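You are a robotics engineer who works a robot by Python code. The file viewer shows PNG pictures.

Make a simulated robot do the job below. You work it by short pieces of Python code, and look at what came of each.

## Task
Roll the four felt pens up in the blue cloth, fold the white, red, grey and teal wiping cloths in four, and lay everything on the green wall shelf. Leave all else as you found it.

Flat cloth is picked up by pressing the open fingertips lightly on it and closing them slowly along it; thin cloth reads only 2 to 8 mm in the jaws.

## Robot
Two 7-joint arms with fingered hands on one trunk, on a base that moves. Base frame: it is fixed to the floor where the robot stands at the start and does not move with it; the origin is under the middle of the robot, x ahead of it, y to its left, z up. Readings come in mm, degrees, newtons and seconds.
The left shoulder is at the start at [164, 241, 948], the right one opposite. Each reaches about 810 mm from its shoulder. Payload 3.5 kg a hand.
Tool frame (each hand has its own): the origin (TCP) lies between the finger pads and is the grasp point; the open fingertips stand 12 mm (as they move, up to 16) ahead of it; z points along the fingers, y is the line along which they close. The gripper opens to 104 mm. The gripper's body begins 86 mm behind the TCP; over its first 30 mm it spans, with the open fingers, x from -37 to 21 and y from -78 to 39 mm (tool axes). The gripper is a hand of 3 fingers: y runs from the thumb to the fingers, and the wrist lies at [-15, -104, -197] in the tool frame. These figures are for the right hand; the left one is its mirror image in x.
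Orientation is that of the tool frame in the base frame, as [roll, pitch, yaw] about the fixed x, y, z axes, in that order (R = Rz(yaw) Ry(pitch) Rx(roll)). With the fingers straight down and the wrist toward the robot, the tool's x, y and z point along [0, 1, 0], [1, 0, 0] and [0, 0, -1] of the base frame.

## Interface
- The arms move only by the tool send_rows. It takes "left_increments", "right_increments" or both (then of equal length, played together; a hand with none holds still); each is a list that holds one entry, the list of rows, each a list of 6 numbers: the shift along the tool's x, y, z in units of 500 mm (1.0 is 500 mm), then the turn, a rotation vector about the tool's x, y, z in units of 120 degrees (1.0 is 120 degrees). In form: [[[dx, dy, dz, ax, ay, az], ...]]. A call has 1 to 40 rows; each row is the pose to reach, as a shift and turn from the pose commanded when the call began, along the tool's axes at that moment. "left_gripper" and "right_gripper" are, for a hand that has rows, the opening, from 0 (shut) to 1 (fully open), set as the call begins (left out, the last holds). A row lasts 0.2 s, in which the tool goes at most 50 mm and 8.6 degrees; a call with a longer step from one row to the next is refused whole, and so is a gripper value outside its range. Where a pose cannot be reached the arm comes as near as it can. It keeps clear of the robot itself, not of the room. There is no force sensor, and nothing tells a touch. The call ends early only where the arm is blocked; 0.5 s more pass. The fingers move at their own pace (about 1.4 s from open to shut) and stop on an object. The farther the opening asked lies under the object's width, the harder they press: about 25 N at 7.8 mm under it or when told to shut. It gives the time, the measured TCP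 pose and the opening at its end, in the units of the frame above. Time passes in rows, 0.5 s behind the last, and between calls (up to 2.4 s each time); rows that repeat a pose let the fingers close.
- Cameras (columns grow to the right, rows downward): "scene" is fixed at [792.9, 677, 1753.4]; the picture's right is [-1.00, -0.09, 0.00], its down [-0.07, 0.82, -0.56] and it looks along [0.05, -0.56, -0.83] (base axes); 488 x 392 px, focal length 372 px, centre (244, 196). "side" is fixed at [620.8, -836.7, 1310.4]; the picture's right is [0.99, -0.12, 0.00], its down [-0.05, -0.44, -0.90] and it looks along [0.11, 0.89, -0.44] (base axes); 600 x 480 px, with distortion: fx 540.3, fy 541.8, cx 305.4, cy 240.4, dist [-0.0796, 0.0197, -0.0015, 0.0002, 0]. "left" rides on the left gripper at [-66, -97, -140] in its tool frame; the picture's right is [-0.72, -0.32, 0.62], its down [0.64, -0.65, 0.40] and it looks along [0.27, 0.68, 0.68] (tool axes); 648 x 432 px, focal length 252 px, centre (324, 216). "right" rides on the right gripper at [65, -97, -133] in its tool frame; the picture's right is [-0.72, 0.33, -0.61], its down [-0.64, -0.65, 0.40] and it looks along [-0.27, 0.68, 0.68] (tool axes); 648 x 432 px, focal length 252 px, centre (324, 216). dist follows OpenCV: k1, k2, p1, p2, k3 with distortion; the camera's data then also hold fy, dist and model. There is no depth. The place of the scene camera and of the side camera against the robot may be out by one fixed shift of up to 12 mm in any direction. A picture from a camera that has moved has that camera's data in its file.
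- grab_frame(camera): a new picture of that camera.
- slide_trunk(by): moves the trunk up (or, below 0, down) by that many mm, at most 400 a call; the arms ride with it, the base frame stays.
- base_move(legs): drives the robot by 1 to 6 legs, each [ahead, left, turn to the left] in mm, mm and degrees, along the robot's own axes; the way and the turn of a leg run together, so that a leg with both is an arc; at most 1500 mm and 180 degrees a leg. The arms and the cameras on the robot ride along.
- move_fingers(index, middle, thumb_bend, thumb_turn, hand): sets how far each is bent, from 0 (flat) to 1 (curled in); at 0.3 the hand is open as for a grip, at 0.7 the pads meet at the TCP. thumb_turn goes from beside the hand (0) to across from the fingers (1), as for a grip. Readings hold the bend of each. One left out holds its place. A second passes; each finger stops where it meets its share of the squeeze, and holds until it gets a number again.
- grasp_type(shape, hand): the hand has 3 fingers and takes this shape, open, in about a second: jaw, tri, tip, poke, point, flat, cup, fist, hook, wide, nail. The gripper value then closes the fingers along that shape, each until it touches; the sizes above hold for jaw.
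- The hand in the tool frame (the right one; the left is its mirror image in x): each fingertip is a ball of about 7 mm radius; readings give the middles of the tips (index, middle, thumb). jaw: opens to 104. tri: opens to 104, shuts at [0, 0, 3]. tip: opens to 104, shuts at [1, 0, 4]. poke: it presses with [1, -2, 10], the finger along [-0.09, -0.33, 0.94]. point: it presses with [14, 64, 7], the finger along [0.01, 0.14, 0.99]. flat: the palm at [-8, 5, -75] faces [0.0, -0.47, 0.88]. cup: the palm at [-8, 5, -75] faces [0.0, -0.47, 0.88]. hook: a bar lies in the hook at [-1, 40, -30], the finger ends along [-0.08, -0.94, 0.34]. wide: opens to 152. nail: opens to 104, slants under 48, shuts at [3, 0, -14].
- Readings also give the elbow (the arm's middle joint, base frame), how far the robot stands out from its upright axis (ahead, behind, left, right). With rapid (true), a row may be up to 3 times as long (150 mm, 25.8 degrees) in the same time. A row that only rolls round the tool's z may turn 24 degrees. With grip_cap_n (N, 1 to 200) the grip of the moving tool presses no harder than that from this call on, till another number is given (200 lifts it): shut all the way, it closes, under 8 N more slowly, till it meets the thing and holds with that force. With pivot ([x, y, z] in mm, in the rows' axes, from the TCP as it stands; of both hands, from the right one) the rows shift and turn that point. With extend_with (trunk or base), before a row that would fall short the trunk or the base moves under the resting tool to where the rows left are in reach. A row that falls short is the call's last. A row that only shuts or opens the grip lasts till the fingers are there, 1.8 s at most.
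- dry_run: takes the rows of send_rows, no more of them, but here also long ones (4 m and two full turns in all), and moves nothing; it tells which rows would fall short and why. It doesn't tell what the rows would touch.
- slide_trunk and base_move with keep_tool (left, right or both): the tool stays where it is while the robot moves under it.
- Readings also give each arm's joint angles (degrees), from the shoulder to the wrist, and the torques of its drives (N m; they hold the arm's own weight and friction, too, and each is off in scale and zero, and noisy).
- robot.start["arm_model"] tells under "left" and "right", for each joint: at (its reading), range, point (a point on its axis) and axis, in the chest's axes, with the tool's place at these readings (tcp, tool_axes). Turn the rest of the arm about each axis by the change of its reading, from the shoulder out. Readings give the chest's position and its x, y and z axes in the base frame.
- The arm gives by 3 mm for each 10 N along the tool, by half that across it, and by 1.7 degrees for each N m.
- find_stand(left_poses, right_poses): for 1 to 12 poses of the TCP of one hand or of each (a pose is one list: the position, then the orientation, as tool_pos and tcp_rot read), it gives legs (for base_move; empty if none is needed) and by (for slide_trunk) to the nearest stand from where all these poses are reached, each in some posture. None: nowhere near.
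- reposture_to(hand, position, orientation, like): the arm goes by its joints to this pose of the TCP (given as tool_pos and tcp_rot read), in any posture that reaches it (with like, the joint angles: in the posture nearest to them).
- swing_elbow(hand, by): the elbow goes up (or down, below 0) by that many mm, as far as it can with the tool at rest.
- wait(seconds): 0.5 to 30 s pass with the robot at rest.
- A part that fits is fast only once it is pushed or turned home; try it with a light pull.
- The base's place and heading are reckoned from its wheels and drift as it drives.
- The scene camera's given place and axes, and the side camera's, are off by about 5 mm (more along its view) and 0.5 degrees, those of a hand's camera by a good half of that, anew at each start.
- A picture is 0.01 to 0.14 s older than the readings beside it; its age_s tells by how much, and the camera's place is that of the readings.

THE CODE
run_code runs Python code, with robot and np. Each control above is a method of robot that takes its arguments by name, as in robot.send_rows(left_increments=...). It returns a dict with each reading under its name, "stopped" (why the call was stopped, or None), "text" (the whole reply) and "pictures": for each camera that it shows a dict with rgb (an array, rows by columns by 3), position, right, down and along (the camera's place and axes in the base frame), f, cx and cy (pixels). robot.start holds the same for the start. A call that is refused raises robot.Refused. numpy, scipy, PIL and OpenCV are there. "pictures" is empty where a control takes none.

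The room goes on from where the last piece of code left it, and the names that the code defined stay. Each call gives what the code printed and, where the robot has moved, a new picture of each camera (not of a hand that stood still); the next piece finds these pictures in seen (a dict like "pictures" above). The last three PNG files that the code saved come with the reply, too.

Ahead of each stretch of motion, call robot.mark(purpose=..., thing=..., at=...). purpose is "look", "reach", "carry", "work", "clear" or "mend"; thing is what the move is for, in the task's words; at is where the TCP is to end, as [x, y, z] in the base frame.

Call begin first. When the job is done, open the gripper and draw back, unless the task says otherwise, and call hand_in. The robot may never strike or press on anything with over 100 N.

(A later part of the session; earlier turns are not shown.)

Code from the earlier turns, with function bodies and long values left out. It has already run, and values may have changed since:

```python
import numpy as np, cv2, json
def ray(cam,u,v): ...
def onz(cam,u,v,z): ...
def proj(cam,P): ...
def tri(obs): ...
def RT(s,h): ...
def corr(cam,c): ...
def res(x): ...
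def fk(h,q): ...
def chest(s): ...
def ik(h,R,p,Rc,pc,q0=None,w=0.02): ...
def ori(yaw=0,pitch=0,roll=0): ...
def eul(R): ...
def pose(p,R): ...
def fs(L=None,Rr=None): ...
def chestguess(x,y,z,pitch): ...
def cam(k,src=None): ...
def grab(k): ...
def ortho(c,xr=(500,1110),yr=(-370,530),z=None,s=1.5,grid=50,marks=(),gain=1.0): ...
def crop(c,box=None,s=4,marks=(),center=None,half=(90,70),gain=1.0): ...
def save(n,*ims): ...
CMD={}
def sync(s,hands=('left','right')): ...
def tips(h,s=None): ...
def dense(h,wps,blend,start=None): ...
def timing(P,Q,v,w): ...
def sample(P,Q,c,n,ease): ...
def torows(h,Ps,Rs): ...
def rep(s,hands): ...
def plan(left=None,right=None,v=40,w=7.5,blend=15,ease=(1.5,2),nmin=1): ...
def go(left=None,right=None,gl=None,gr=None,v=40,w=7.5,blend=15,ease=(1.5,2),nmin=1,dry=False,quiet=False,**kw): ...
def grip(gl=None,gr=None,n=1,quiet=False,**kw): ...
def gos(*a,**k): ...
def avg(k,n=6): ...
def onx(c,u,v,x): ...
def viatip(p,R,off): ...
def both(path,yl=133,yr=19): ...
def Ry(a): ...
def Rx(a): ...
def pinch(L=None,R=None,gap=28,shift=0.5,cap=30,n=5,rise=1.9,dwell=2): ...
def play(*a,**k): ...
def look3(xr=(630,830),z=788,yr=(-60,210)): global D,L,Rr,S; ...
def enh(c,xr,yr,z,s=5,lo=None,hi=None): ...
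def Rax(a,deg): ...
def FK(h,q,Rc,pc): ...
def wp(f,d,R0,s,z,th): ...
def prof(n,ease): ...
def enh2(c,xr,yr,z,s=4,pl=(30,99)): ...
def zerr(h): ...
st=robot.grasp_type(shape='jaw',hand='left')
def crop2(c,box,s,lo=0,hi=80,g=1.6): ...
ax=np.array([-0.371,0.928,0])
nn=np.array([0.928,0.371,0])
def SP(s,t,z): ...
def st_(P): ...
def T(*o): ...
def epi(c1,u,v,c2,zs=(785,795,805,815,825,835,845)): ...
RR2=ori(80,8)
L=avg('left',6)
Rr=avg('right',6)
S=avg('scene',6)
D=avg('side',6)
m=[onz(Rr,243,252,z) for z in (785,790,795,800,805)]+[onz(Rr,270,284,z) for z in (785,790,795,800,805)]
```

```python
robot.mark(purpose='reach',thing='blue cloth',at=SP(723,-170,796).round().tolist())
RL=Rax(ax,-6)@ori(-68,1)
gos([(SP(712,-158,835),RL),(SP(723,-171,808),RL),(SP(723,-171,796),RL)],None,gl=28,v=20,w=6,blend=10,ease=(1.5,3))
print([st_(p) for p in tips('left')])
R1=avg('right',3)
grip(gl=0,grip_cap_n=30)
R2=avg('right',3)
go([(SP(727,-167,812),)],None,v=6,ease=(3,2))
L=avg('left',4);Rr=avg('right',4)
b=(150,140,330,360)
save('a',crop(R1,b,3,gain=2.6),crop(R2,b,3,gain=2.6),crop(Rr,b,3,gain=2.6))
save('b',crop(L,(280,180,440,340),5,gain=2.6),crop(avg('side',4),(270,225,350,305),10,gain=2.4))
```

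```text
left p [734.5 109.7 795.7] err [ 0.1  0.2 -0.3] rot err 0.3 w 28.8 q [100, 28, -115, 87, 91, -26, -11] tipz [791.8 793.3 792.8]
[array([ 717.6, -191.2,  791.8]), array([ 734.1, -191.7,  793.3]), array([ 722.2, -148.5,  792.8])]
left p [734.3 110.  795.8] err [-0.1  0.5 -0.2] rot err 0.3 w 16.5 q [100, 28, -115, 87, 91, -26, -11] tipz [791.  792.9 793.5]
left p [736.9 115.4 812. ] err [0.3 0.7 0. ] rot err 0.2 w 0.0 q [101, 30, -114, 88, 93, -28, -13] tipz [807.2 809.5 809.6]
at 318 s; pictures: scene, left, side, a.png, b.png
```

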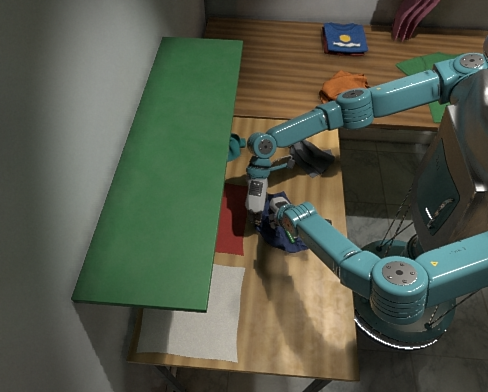

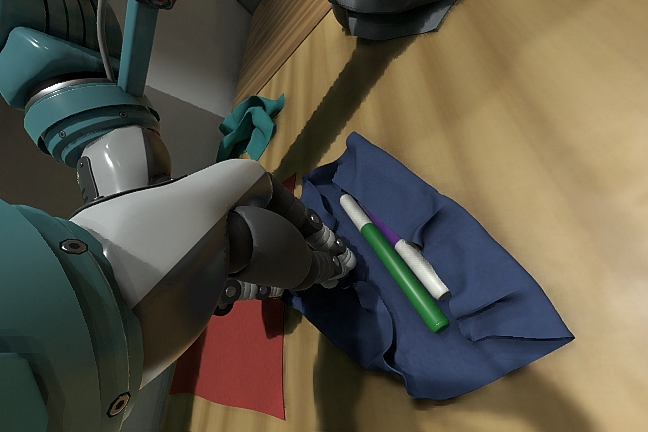

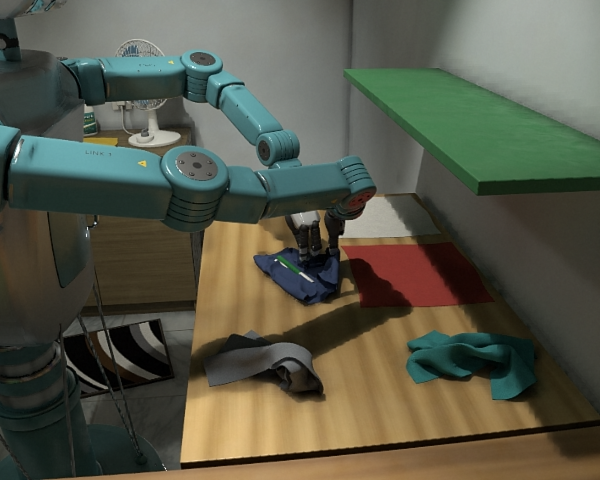

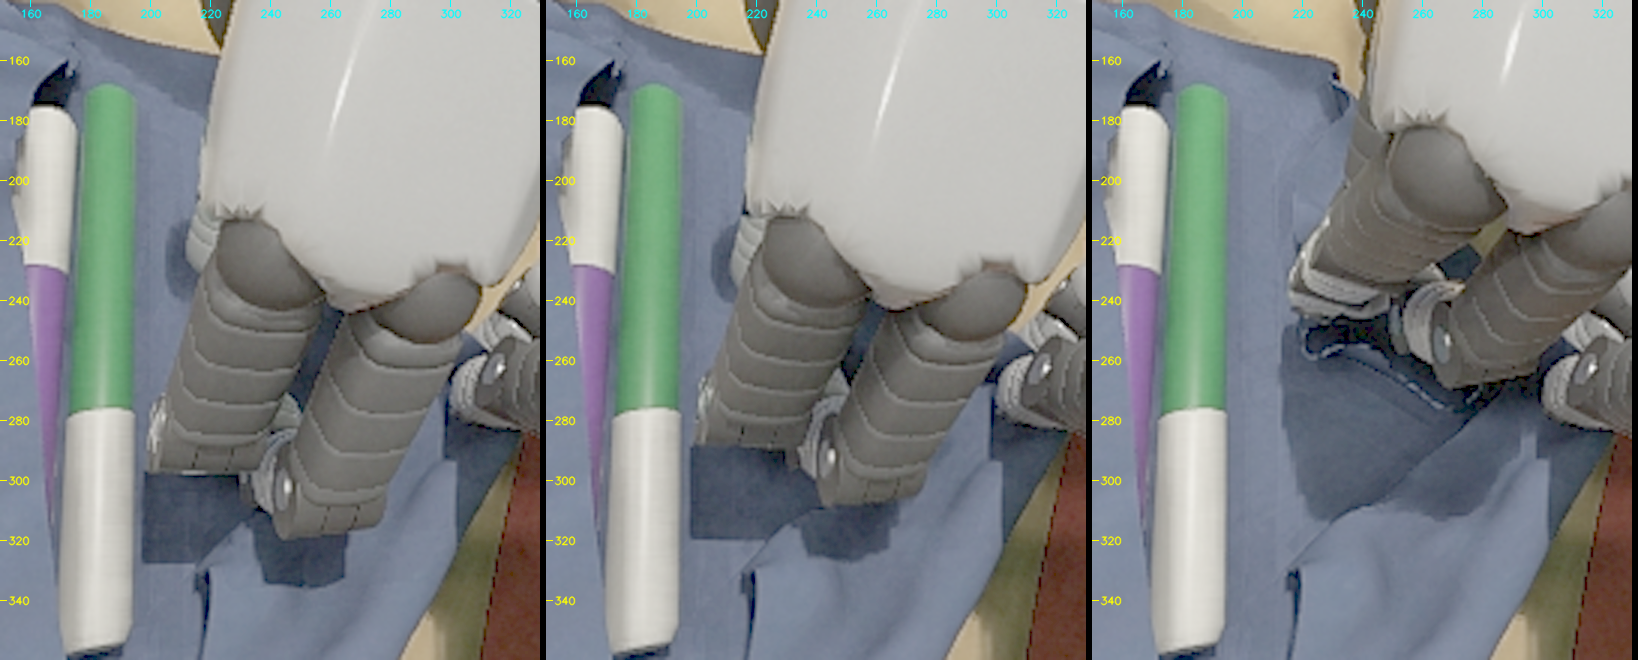

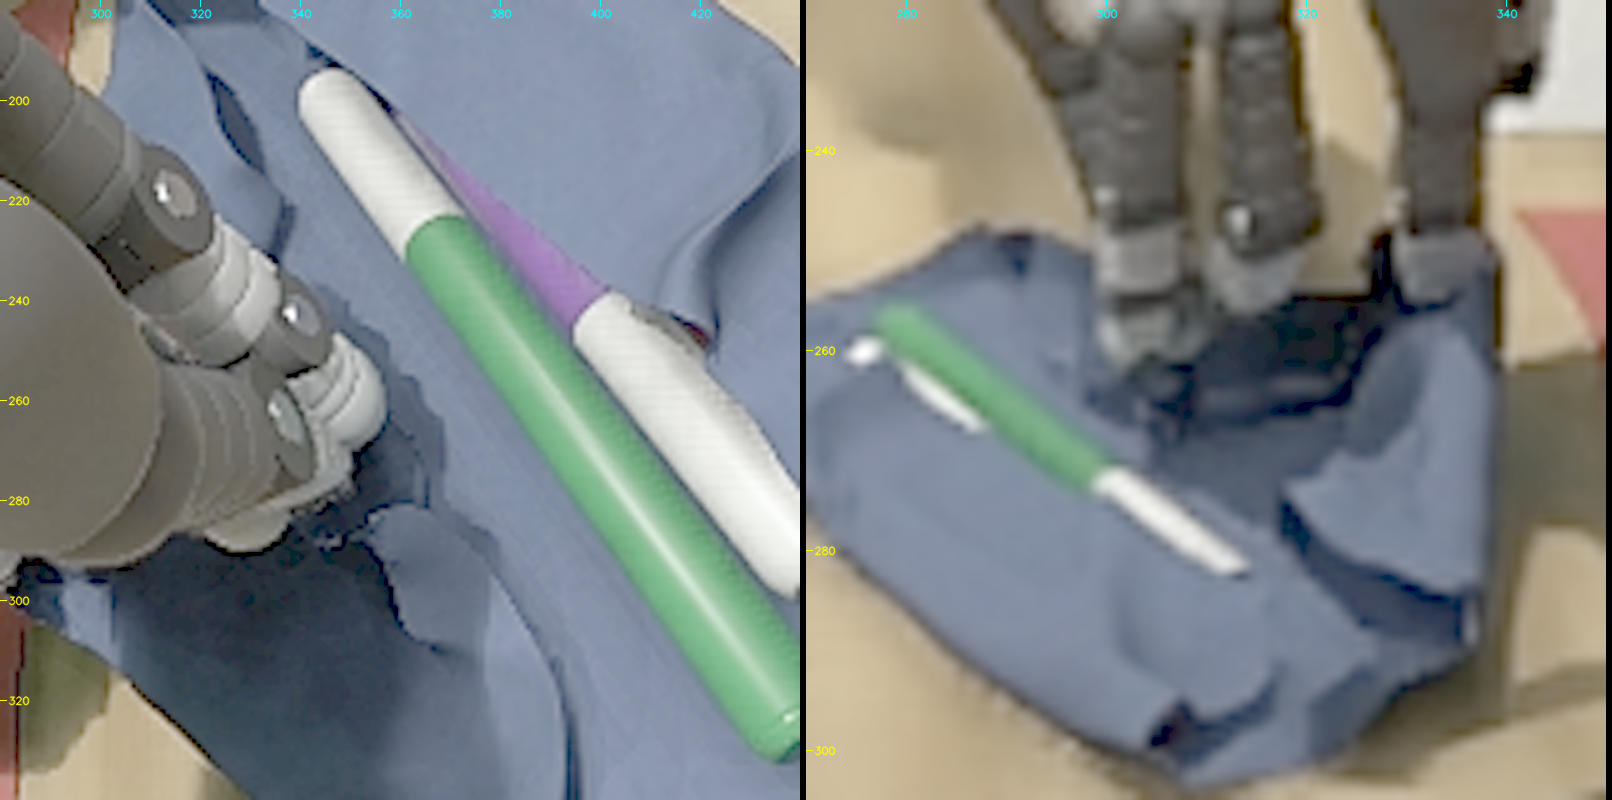

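```python
L=avg('left',10);Rr=avg('right',10)
save('a',crop2(L,(315,245,400,335),10,0,60,1.6),crop2(Rr,(205,215,290,300),10,0,60,1.6))
print(st['left_fingertips'],st['left_bend'])
```

```text
[[-7.9, 1.3, 4.0], [11.1, -3.1, 3.6], [1.9, -1.4, 2.6]] [0.7, 0.72, 0.7, 1.0]
at 318 s; pictures: a.png
```

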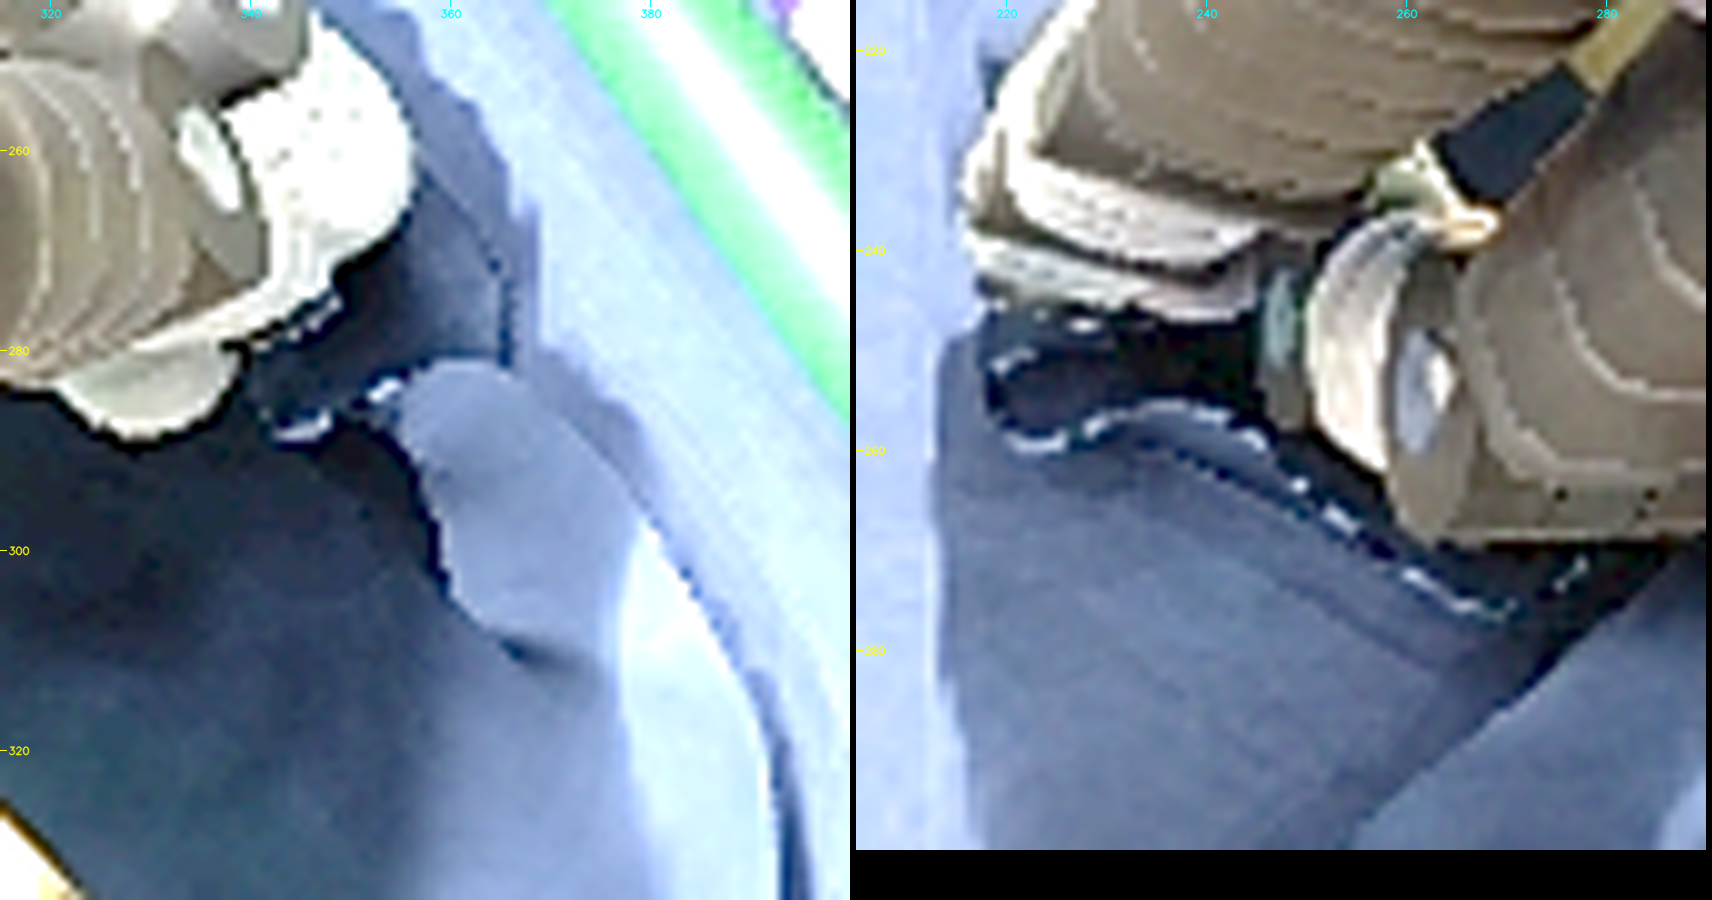

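```python
robot.mark(purpose='work',thing='blue cloth',at=SP(775,-98,812).round().tolist())
gos([(SP(733,-150,826),RL),(SP(745,-125,828),Rax(ax,-3)@ori(-64,6))],None,v=10,ease=(2,2))
L=avg('left',4);Rr=avg('right',4)
save('a',crop(Rr,(150,100,340,360),4,gain=2.6),crop(L,(260,170,460,400),4,gain=2.6))
```

```text
left p [737.5 161.  828.3] err [-0.2  0.6  0.3] rot err 0.2 w 0.0 q [98, 40, -109, 92, 100, -28, -22] tipz [823.1 827.  825.9]
at 320 s; pictures: scene, left, side, a.png
```

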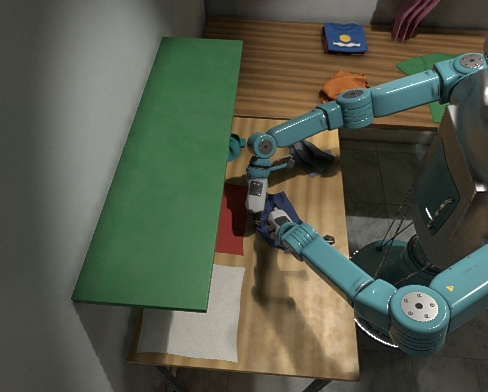

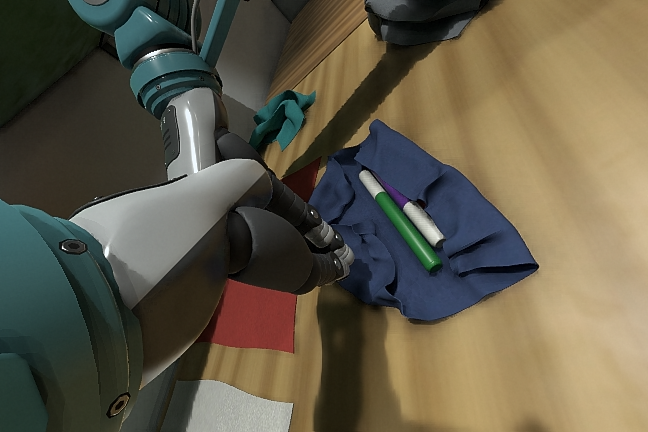

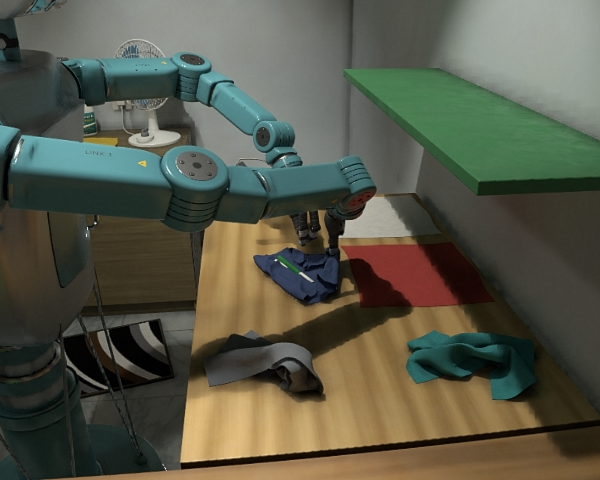

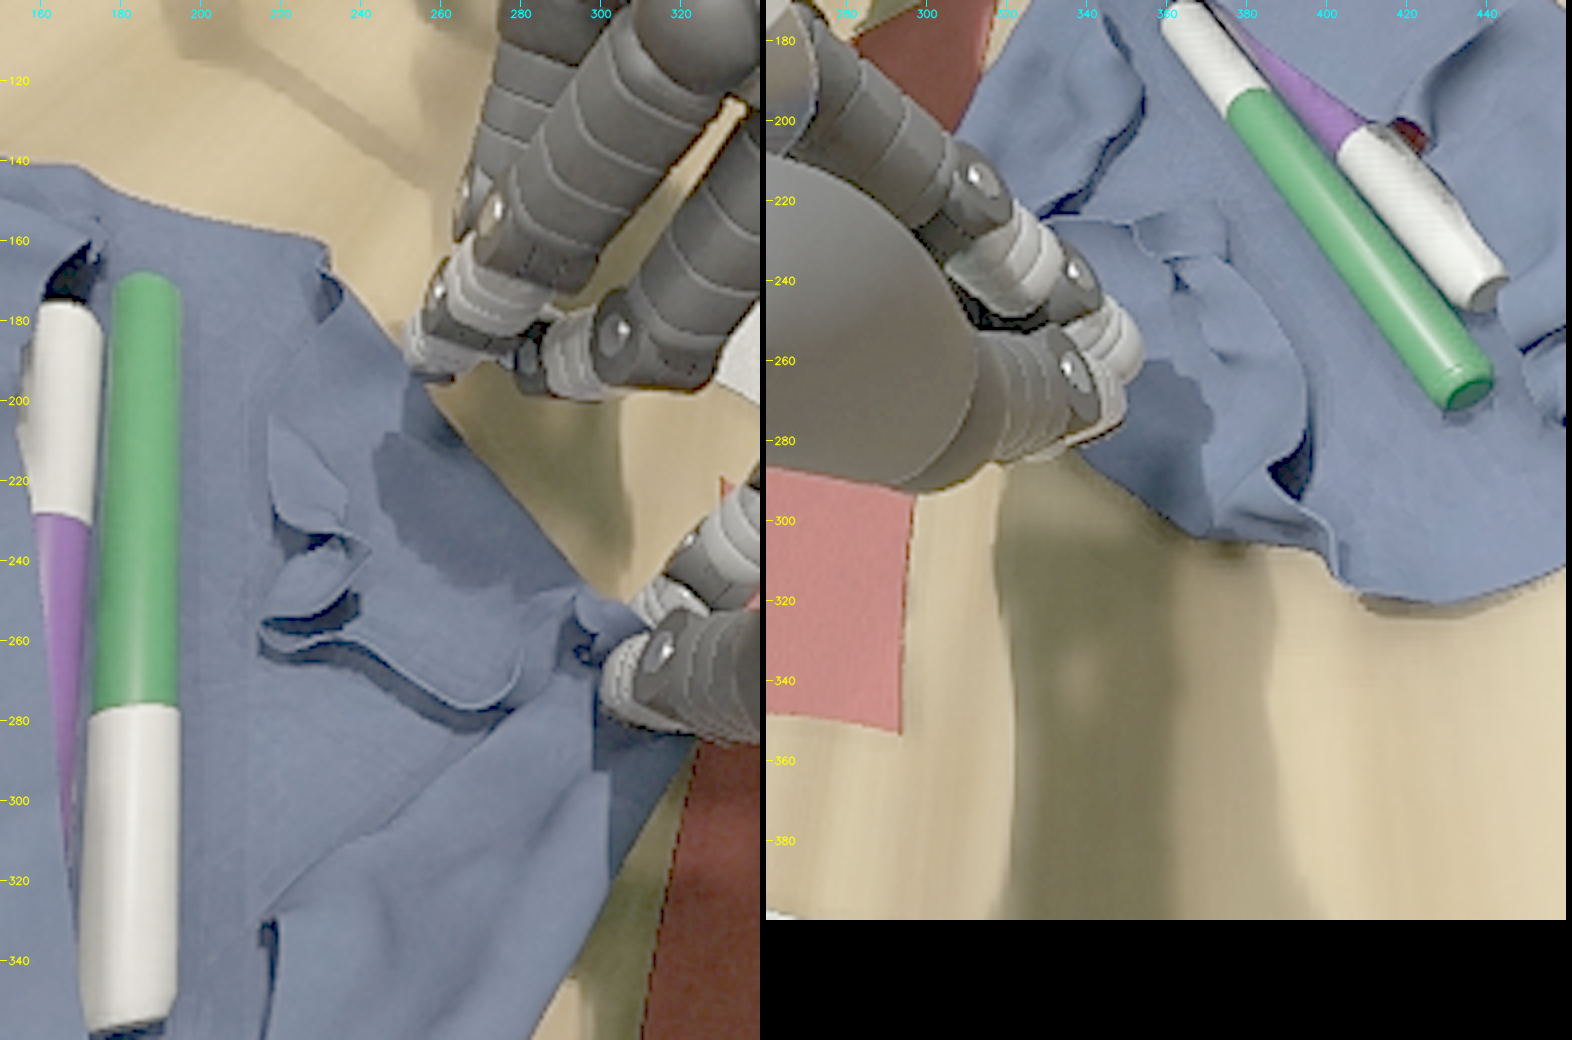

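```python
T((L,375,225),(Rr,215,257));T((L,360,234),(Rr,242,238));T((L,395,275),(Rr,217,205))
robot.mark(purpose='mend',thing='blue cloth',at=SP(723,-166,795).round().tolist())
RL=Rax(ax,-4)@ori(-68,1)
grip(gl=30,n=1,quiet=True)
gos([(SP(726,-164,818),RL),(SP(723,-167,806),RL),(SP(723,-167,794.6),RL)],None,v=14,w=6,blend=10,ease=(1.5,3))
print([st_(p) for p in tips('left')],st['left_gripper_width'])
def shut(hs,cap=30,n=6,tries=3):
    kw={('gl' if h=='left' else 'gr'):0 for h in hs}
    for i in range(tries):
        grip(n=n if i==0 else 3,quiet=True,grip_cap_n=cap,**kw)
        ws=[st[h+'_gripper_width'] for h in hs]
        if max(ws)<6: break
    for h in hs: print(h,'w',st[h+'_gripper_width'],st[h+'_fingertips'],'zerr',round(zerr(h),1))
shut(['left'])
L=avg('left',4);Rr=avg('right',4)
save('a',crop(Rr,(150,140,340,360),4,gain=2.6),crop(L,(280,180,440,340),5,gain=2.6))
```

```text
[731.4 106.5 784.8] s,t,z [ 718.3 -172.5  784.8] [0.1, 0.1]
[739.1 120.1 798.8] s,t,z [ 730.4 -162.8  798.8] [1.2, 1.2]
[716.5 153.1 779.4] s,t,z [ 721.7 -123.7  779.4] [2.4, 2.4]
left p [733.3 113.9 794.7] err [0.4 0.6 0.1] rot err 0.2 w 27.7 q [98, 29, -112, 86, 95, -28, -16] tipz [790.3 791.8 791.1]
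[array([ 717.6, -189. ,  790.3]), array([ 734.2, -188. ,  791.8]), array([ 723.1, -143.5,  791.1])] 27.7
left w 0.0 [[-5.4, 2.6, 3.5], [10.7, 4.9, 5.0], [0.9, -5.5, 4.2]] zerr 0.3
at 325 s; pictures: scene, left, side, a.png
```

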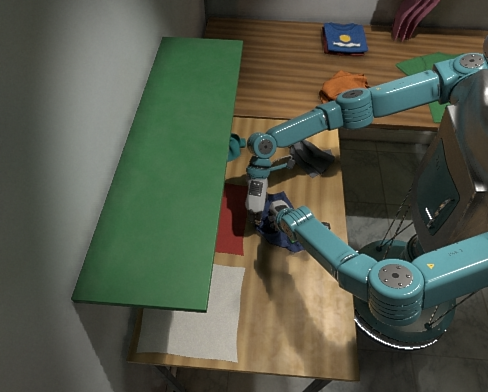

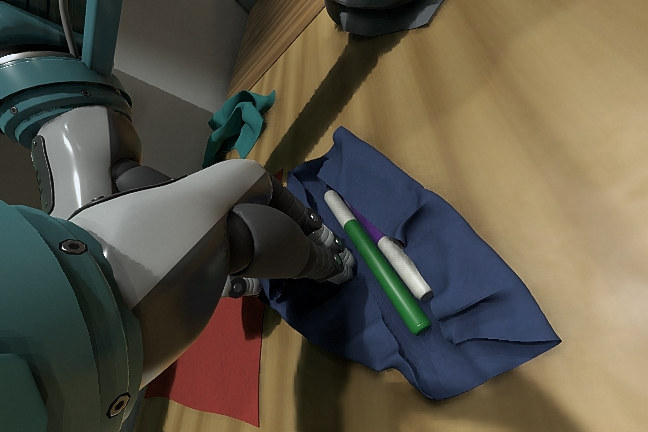

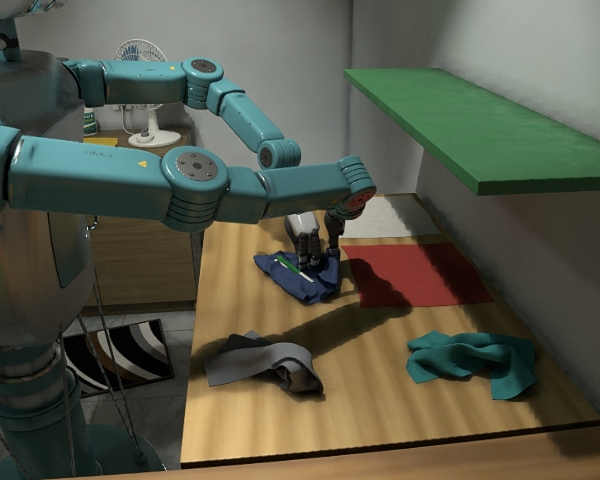

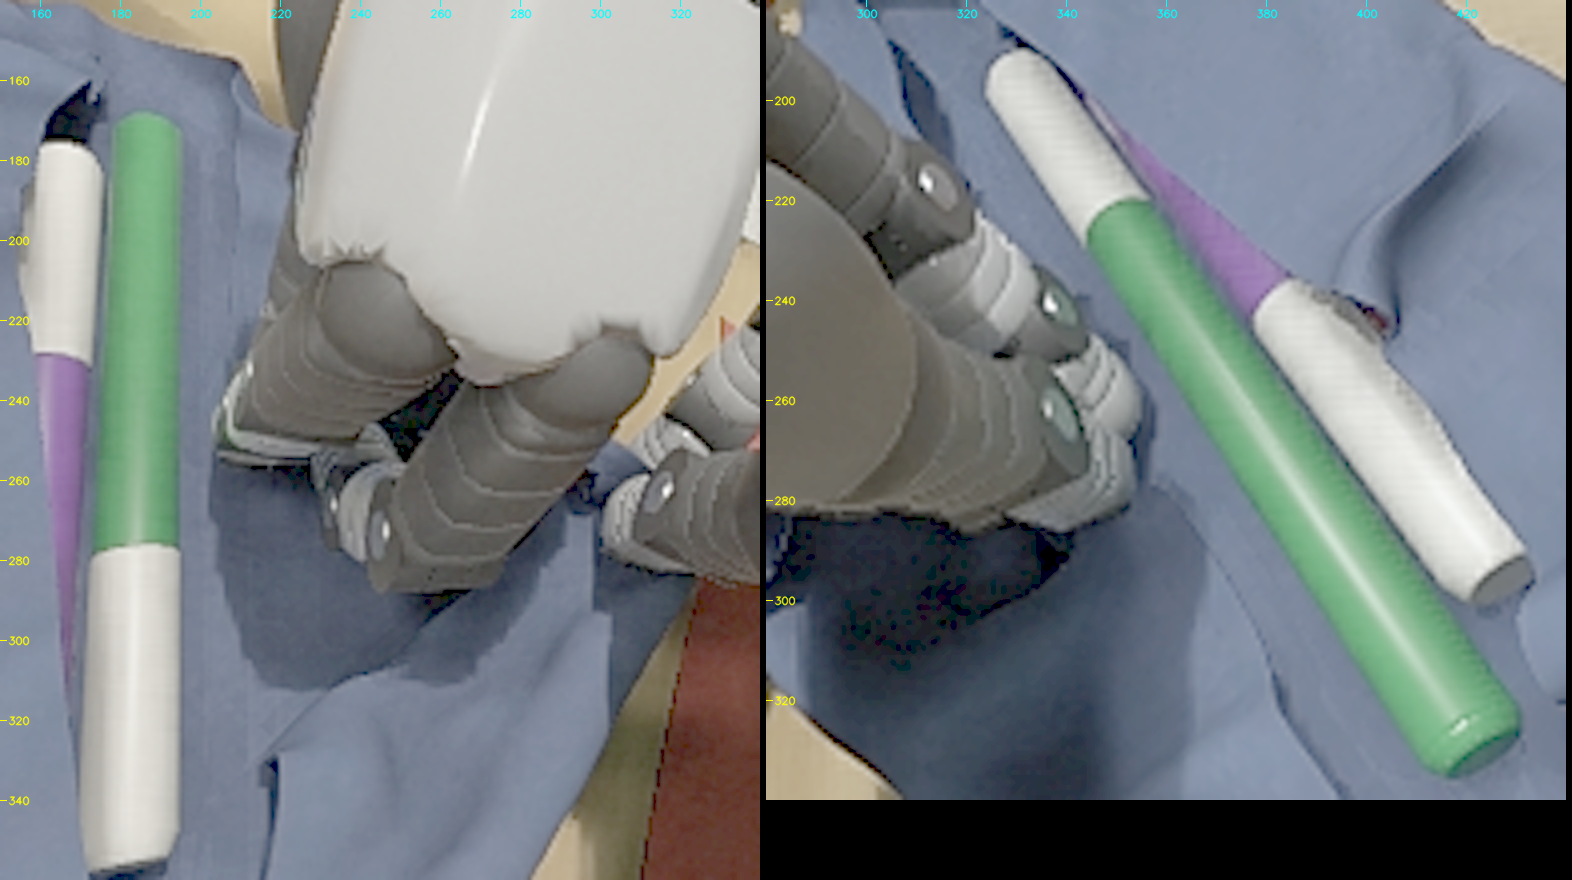

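```python
robot.mark(purpose='work',thing='blue cloth',at=SP(775,-98,812).round().tolist())
gos([(SP(725,-164,812),RL),(SP(738,-138,824),Rax(ax,-3)@ori(-66,4))],None,v=8,ease=(3,2))
L=avg('left',4);Rr=avg('right',4)
save('a',crop(Rr,(150,100,340,360),4,gain=2.6),crop(L,(260,170,460,400),4,gain=2.6))
```

```text
left p [735.7 146.3 823.8] err [-0.4  0.6 -0.2] rot err 0.4 w 0.0 q [99, 37, -109, 90, 101, -30, -22] tipz [819.  820.  820.8]
at 327 s; pictures: scene, left, side, a.png
```

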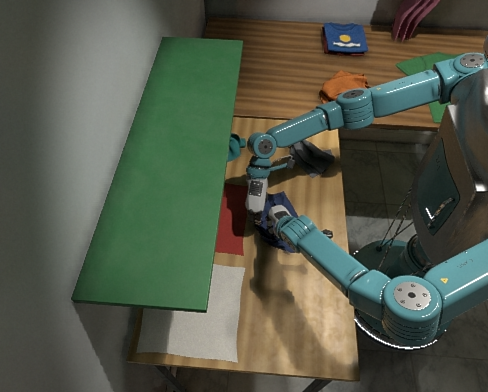

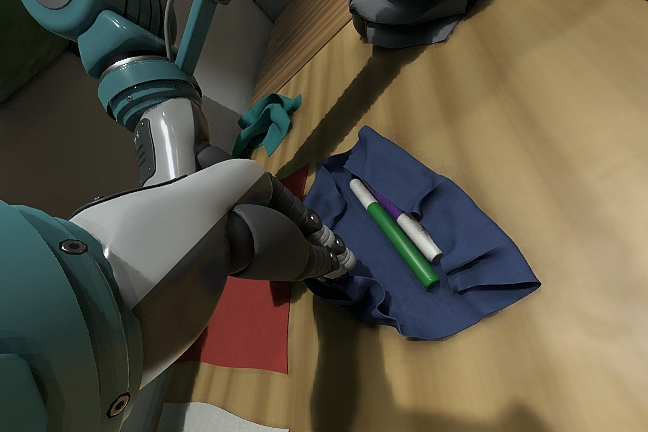

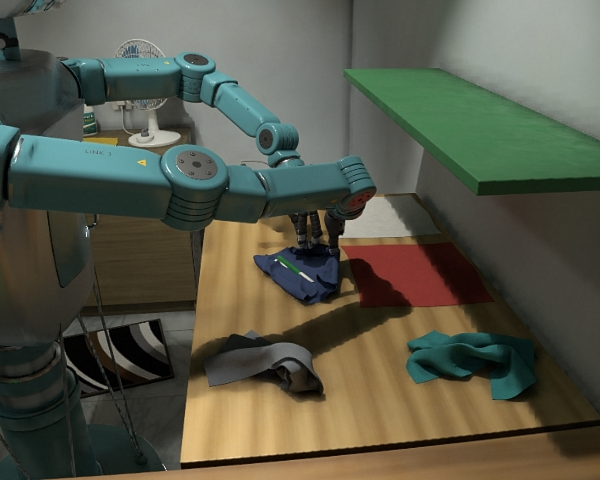

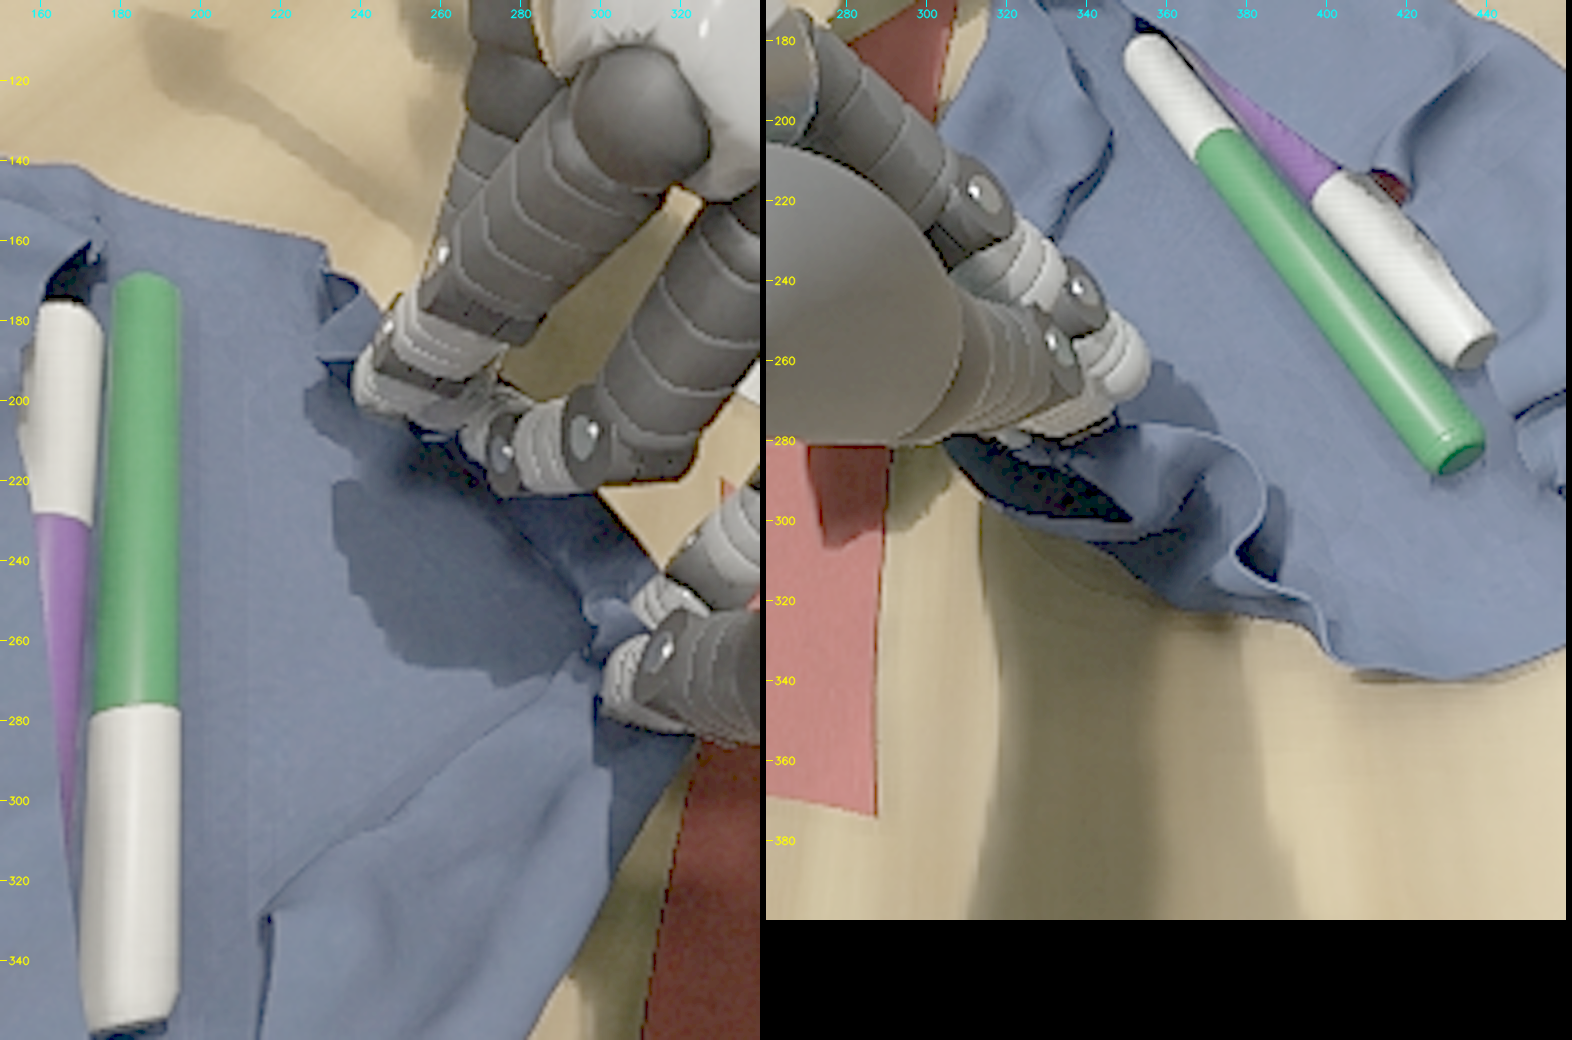

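```python
RL=Rax(ax,-3)@ori(-64,22)
gos([(SP(760,-122,824),Rax(ax,-3)@ori(-65,16)),(SP(779,-117,816),RL)],None,v=10,w=5,ease=(2,2))
R1=avg('right',3)
robot.mark(purpose='clear',thing='blue cloth',at=SP(735,-262,862).round().tolist())
grip(gr=26,n=4)
RR=ori(108,1)
gos(None,[(SP(772,-204,850),ori(82,8)),(SP(735,-262,862),ori(100,4))],v=20,w=7)
st=robot.grasp_type(shape='jaw',hand='right');sync(st)
L=avg('left',4);Rr=avg('right',4);S=avg('scene',4)
save('a',crop(R1,(130,80,380,380),3,gain=2.6),crop(L,(260,120,500,400),3,gain=2.6))
save('b',ortho(Rr,(630,830),(-40,220),z=786,s=3,grid=20,gain=2.4),ortho(S,(630,830),(-40,220),z=786,s=3,grid=20,gain=2.2))
```

```text
left p [765.9 180.  816.2] err [-0.4 -0.4  0.2] rot err 0.5 w 0.0 q [77, 45, -85, 82, 123, -28, -61] tipz [812.  814.7 815.6]
right p [792.3 114.7 825.7] err [-0.4  0.2 -0.3] rot err 0.2 w 27.7 q [84, -7, -69, 24, 101, -61, -61] tipz [823.3 871.5 820.1]
right p [779.6  29.1 862. ] err [ 0.3 -0.4 -0. ] rot err 0.2 w 27.7 q [88, 5, -73, 34, 110, -77, -78] tipz [859.  908.6 857.1]
at 336 s; pictures: scene, right, left, side, a.png, b.png
```

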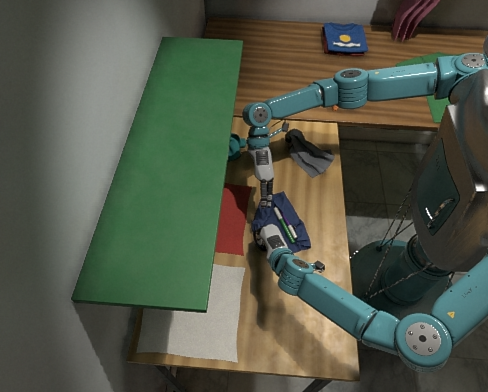

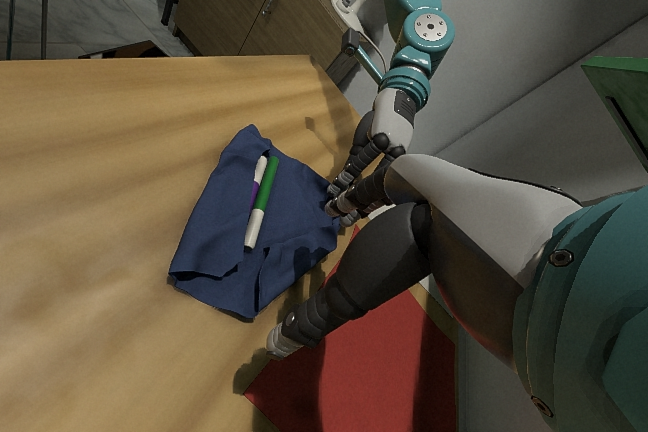

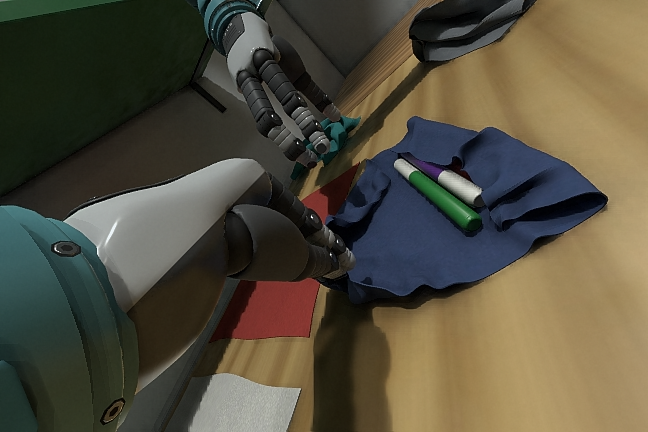

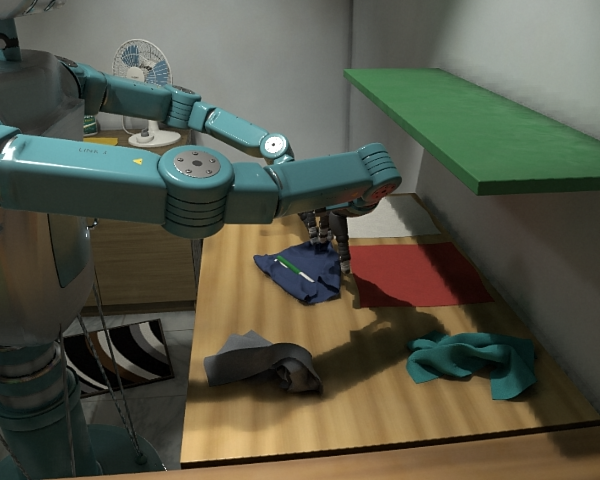

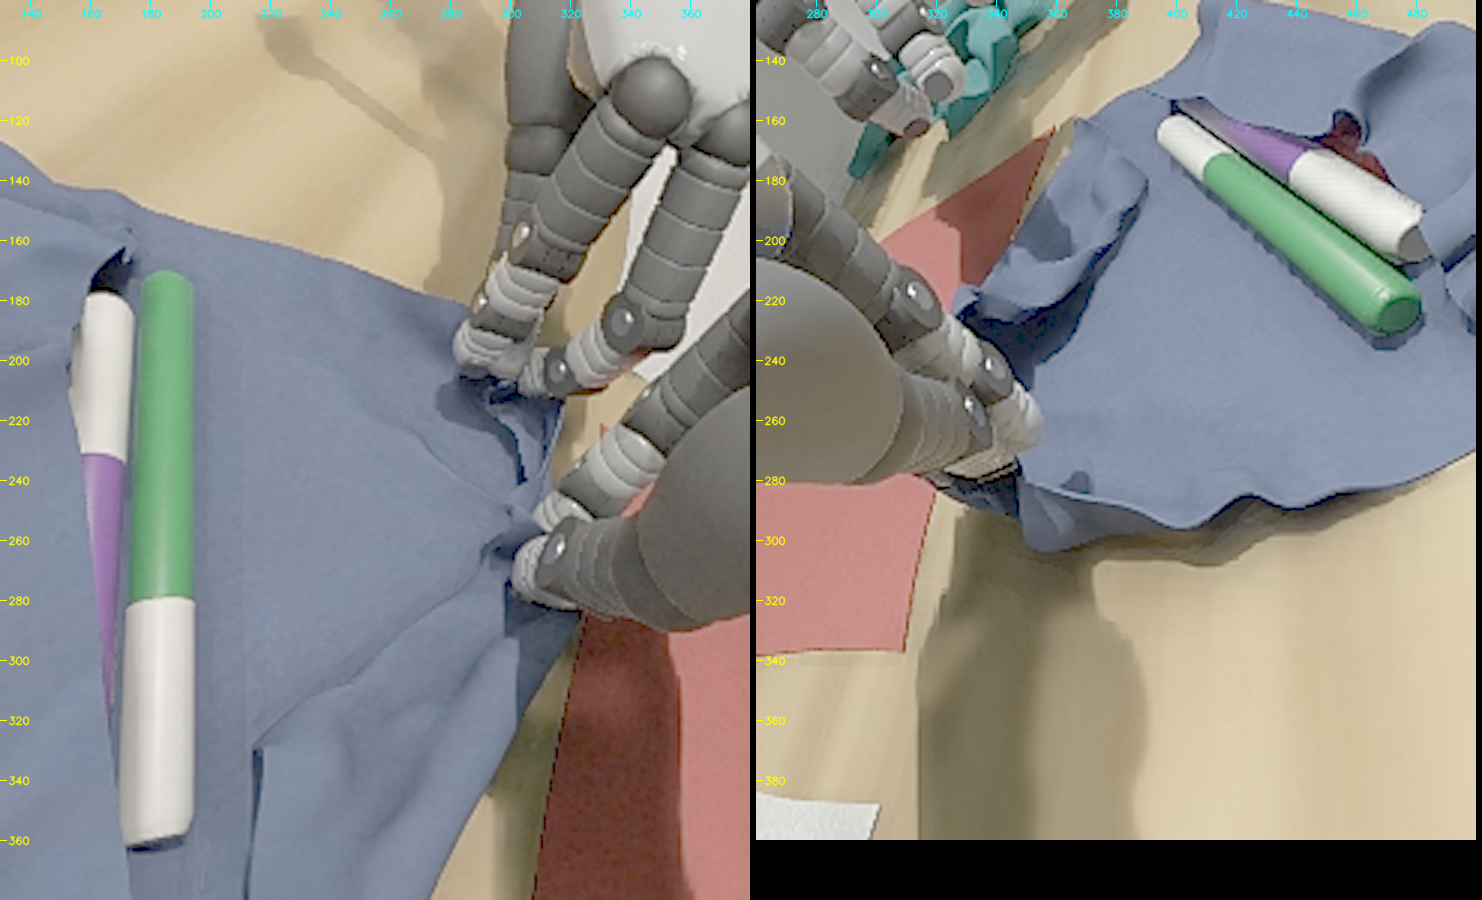

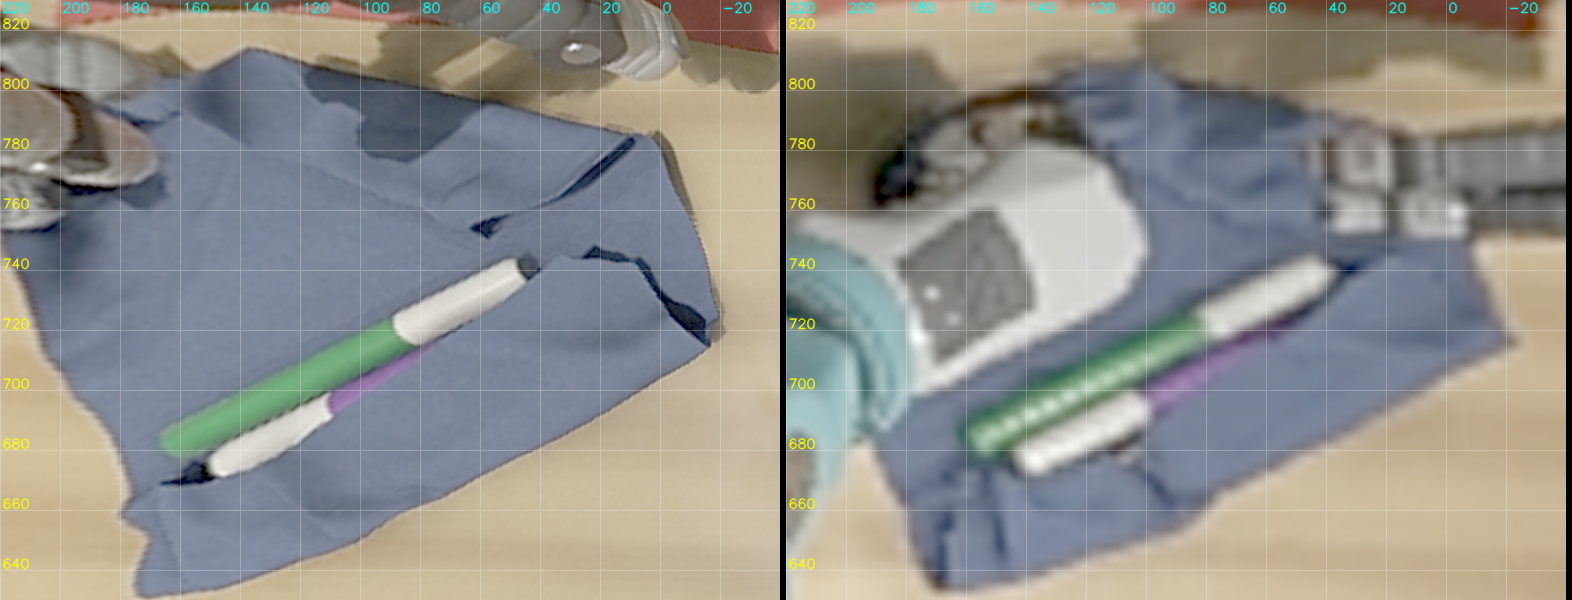

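```python
L=avg('left',8);Rr=avg('right',8);D=avg('side',6)
save('a',crop2(Rr,(235,215,345,325),8,0,80,1.6),crop2(L,(320,145,410,255),8,0,90,1.6))
save('b',crop(D,(290,245,350,305),12,gain=2.4))
```

```text
at 339 s; pictures: a.png, b.png
```

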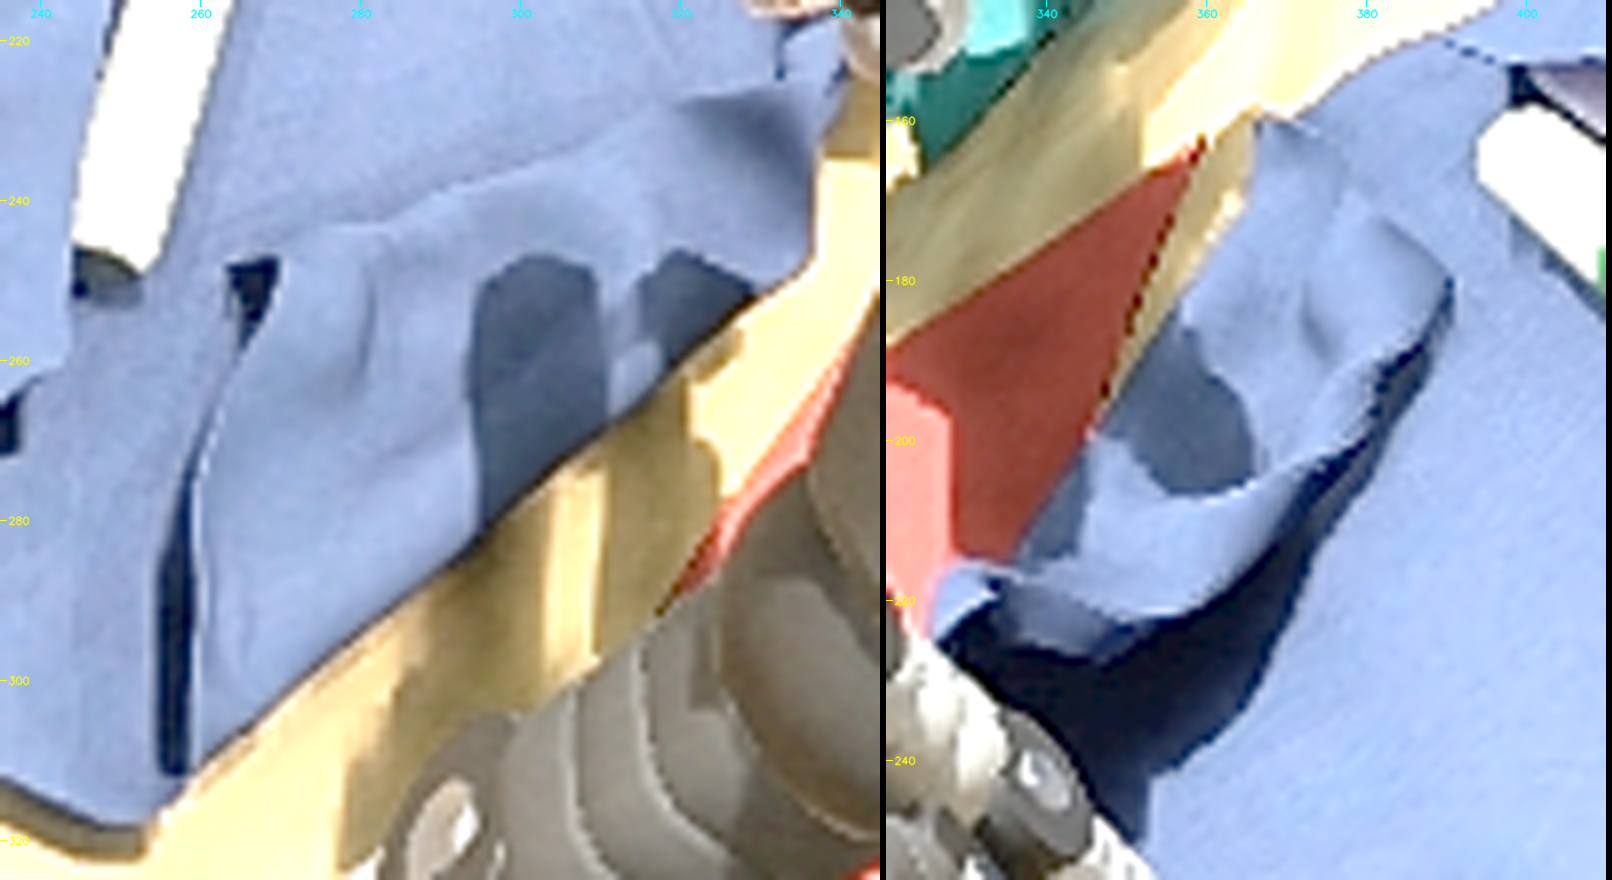

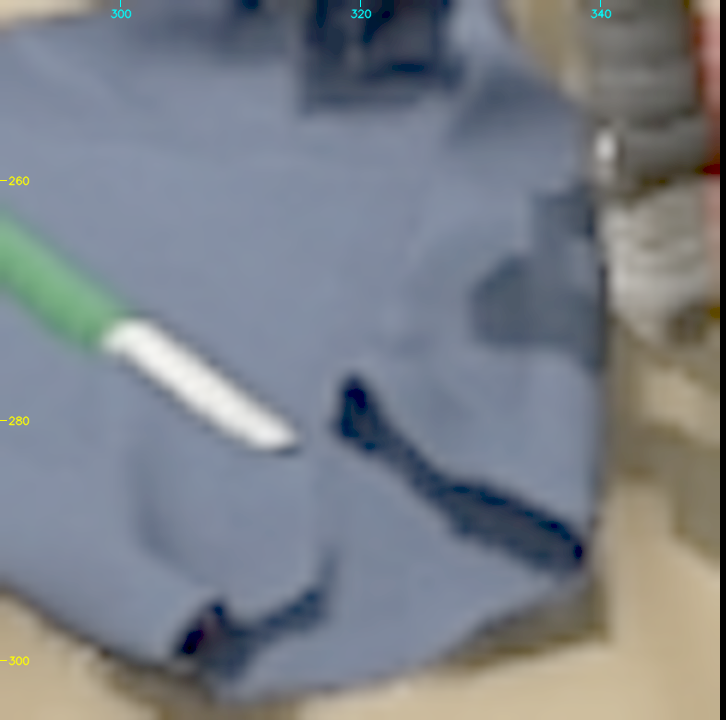

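```python
T((L,390.5,180),(Rr,263,247));T((L,377,196),(Rr,284,243));T((L,357,222),(Rr,305,234));T((L,378,168),(Rr,260,275));T((L,367,160),(Rr,259,312))
print(st_(onz(Rr,250,249,788)))
```

```text
[750.8  59.4 785.1] s,t,z [ 718.8 -223.4  785.1] [1.7, 1.7]
[762.9  79.3 788.4] s,t,z [ 737.4 -209.4  788.4] [1.7, 1.7]
[775.9 109.9 792. ] s,t,z [ 760.8 -185.9  792. ] [5.0, 5.0]
[765.6  32.2 791.1] s,t,z [ 722.4 -254.2  791.1] [1.4, 1.4]
[783.2   5.4 795.7] s,t,z [ 728.8 -285.6  795.7] [0.5, 0.5]
[ 705.  -233.9  788. ]
at 339 s; pictures: none, as the robot has not moved
```

```python
robot.mark(purpose='reach',thing='blue cloth',at=SP(727,-236,794).round().tolist())
RR=ori(104,2)
gos(None,[(SP(729,-228,835),RR),(SP(727,-220,808),RR)],gr=33,v=14,w=6,blend=10,nmin=7)
print(st['right_gripper_width'])
go(None,[(SP(727,-220,793.0),RR)],v=8,ease=(1.5,3))
print([st_(p) for p in tips('right')],zerr('right'))
R1=avg('right',3)
pinch(R=1,gap=33,shift=-0.5,rise=0.6,n=6,dwell=3)
if st['right_gripper_width']>5: shut(['right'],n=3)
go(None,[(CMD['right'][1]+[1,-3,17],)],v=6,ease=(4,2))
L=avg('left',4);Rr=avg('right',4)
save('a',crop(R1,(200,160,380,360),4,gain=2.6),crop(Rr,(200,160,380,360),4,gain=2.6))
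save('b',crop(L,(300,110,470,280),5,gain=2.6),crop(avg('side',4),(290,235,360,305),10,gain=2.4))
```

```text
right p [755.5  65.  807.1] err [-0.8 -0.6 -0.9] rot err 0.5 w 31.9 q [84, -2, -75, 30, 106, -74, -81] tipz [805.1 804.4 804.5]
31.9
right p [755.6  65.7 792.9] err [-0.7  0.1 -0.1] rot err 0.5 w 33.6 q [83, -4, -74, 25, 106, -74, -85] tipz [791.2 790.4 788.6]
[array([ 722.9, -195.7,  791.2]), array([ 739.4, -198. ,  790.4]), array([ 722.8, -243. ,  788.6])] -0.10000000000002274
right w 0.0 tips [[6.1, 3.3, 3.8], [-11.3, 2.1, 5.1], [-0.2, -7.3, 5.3]] err [-0.7  0.   0.1]
right p [760.6  46.6 810.4] err [-0.7  0.  -0.2] rot err 0.5 w 0.0 q [84, 1, -73, 31, 106, -76, -82] tipz [806.1 805.6 806. ]
at 346 s; pictures: scene, right, side, a.png, b.png
```

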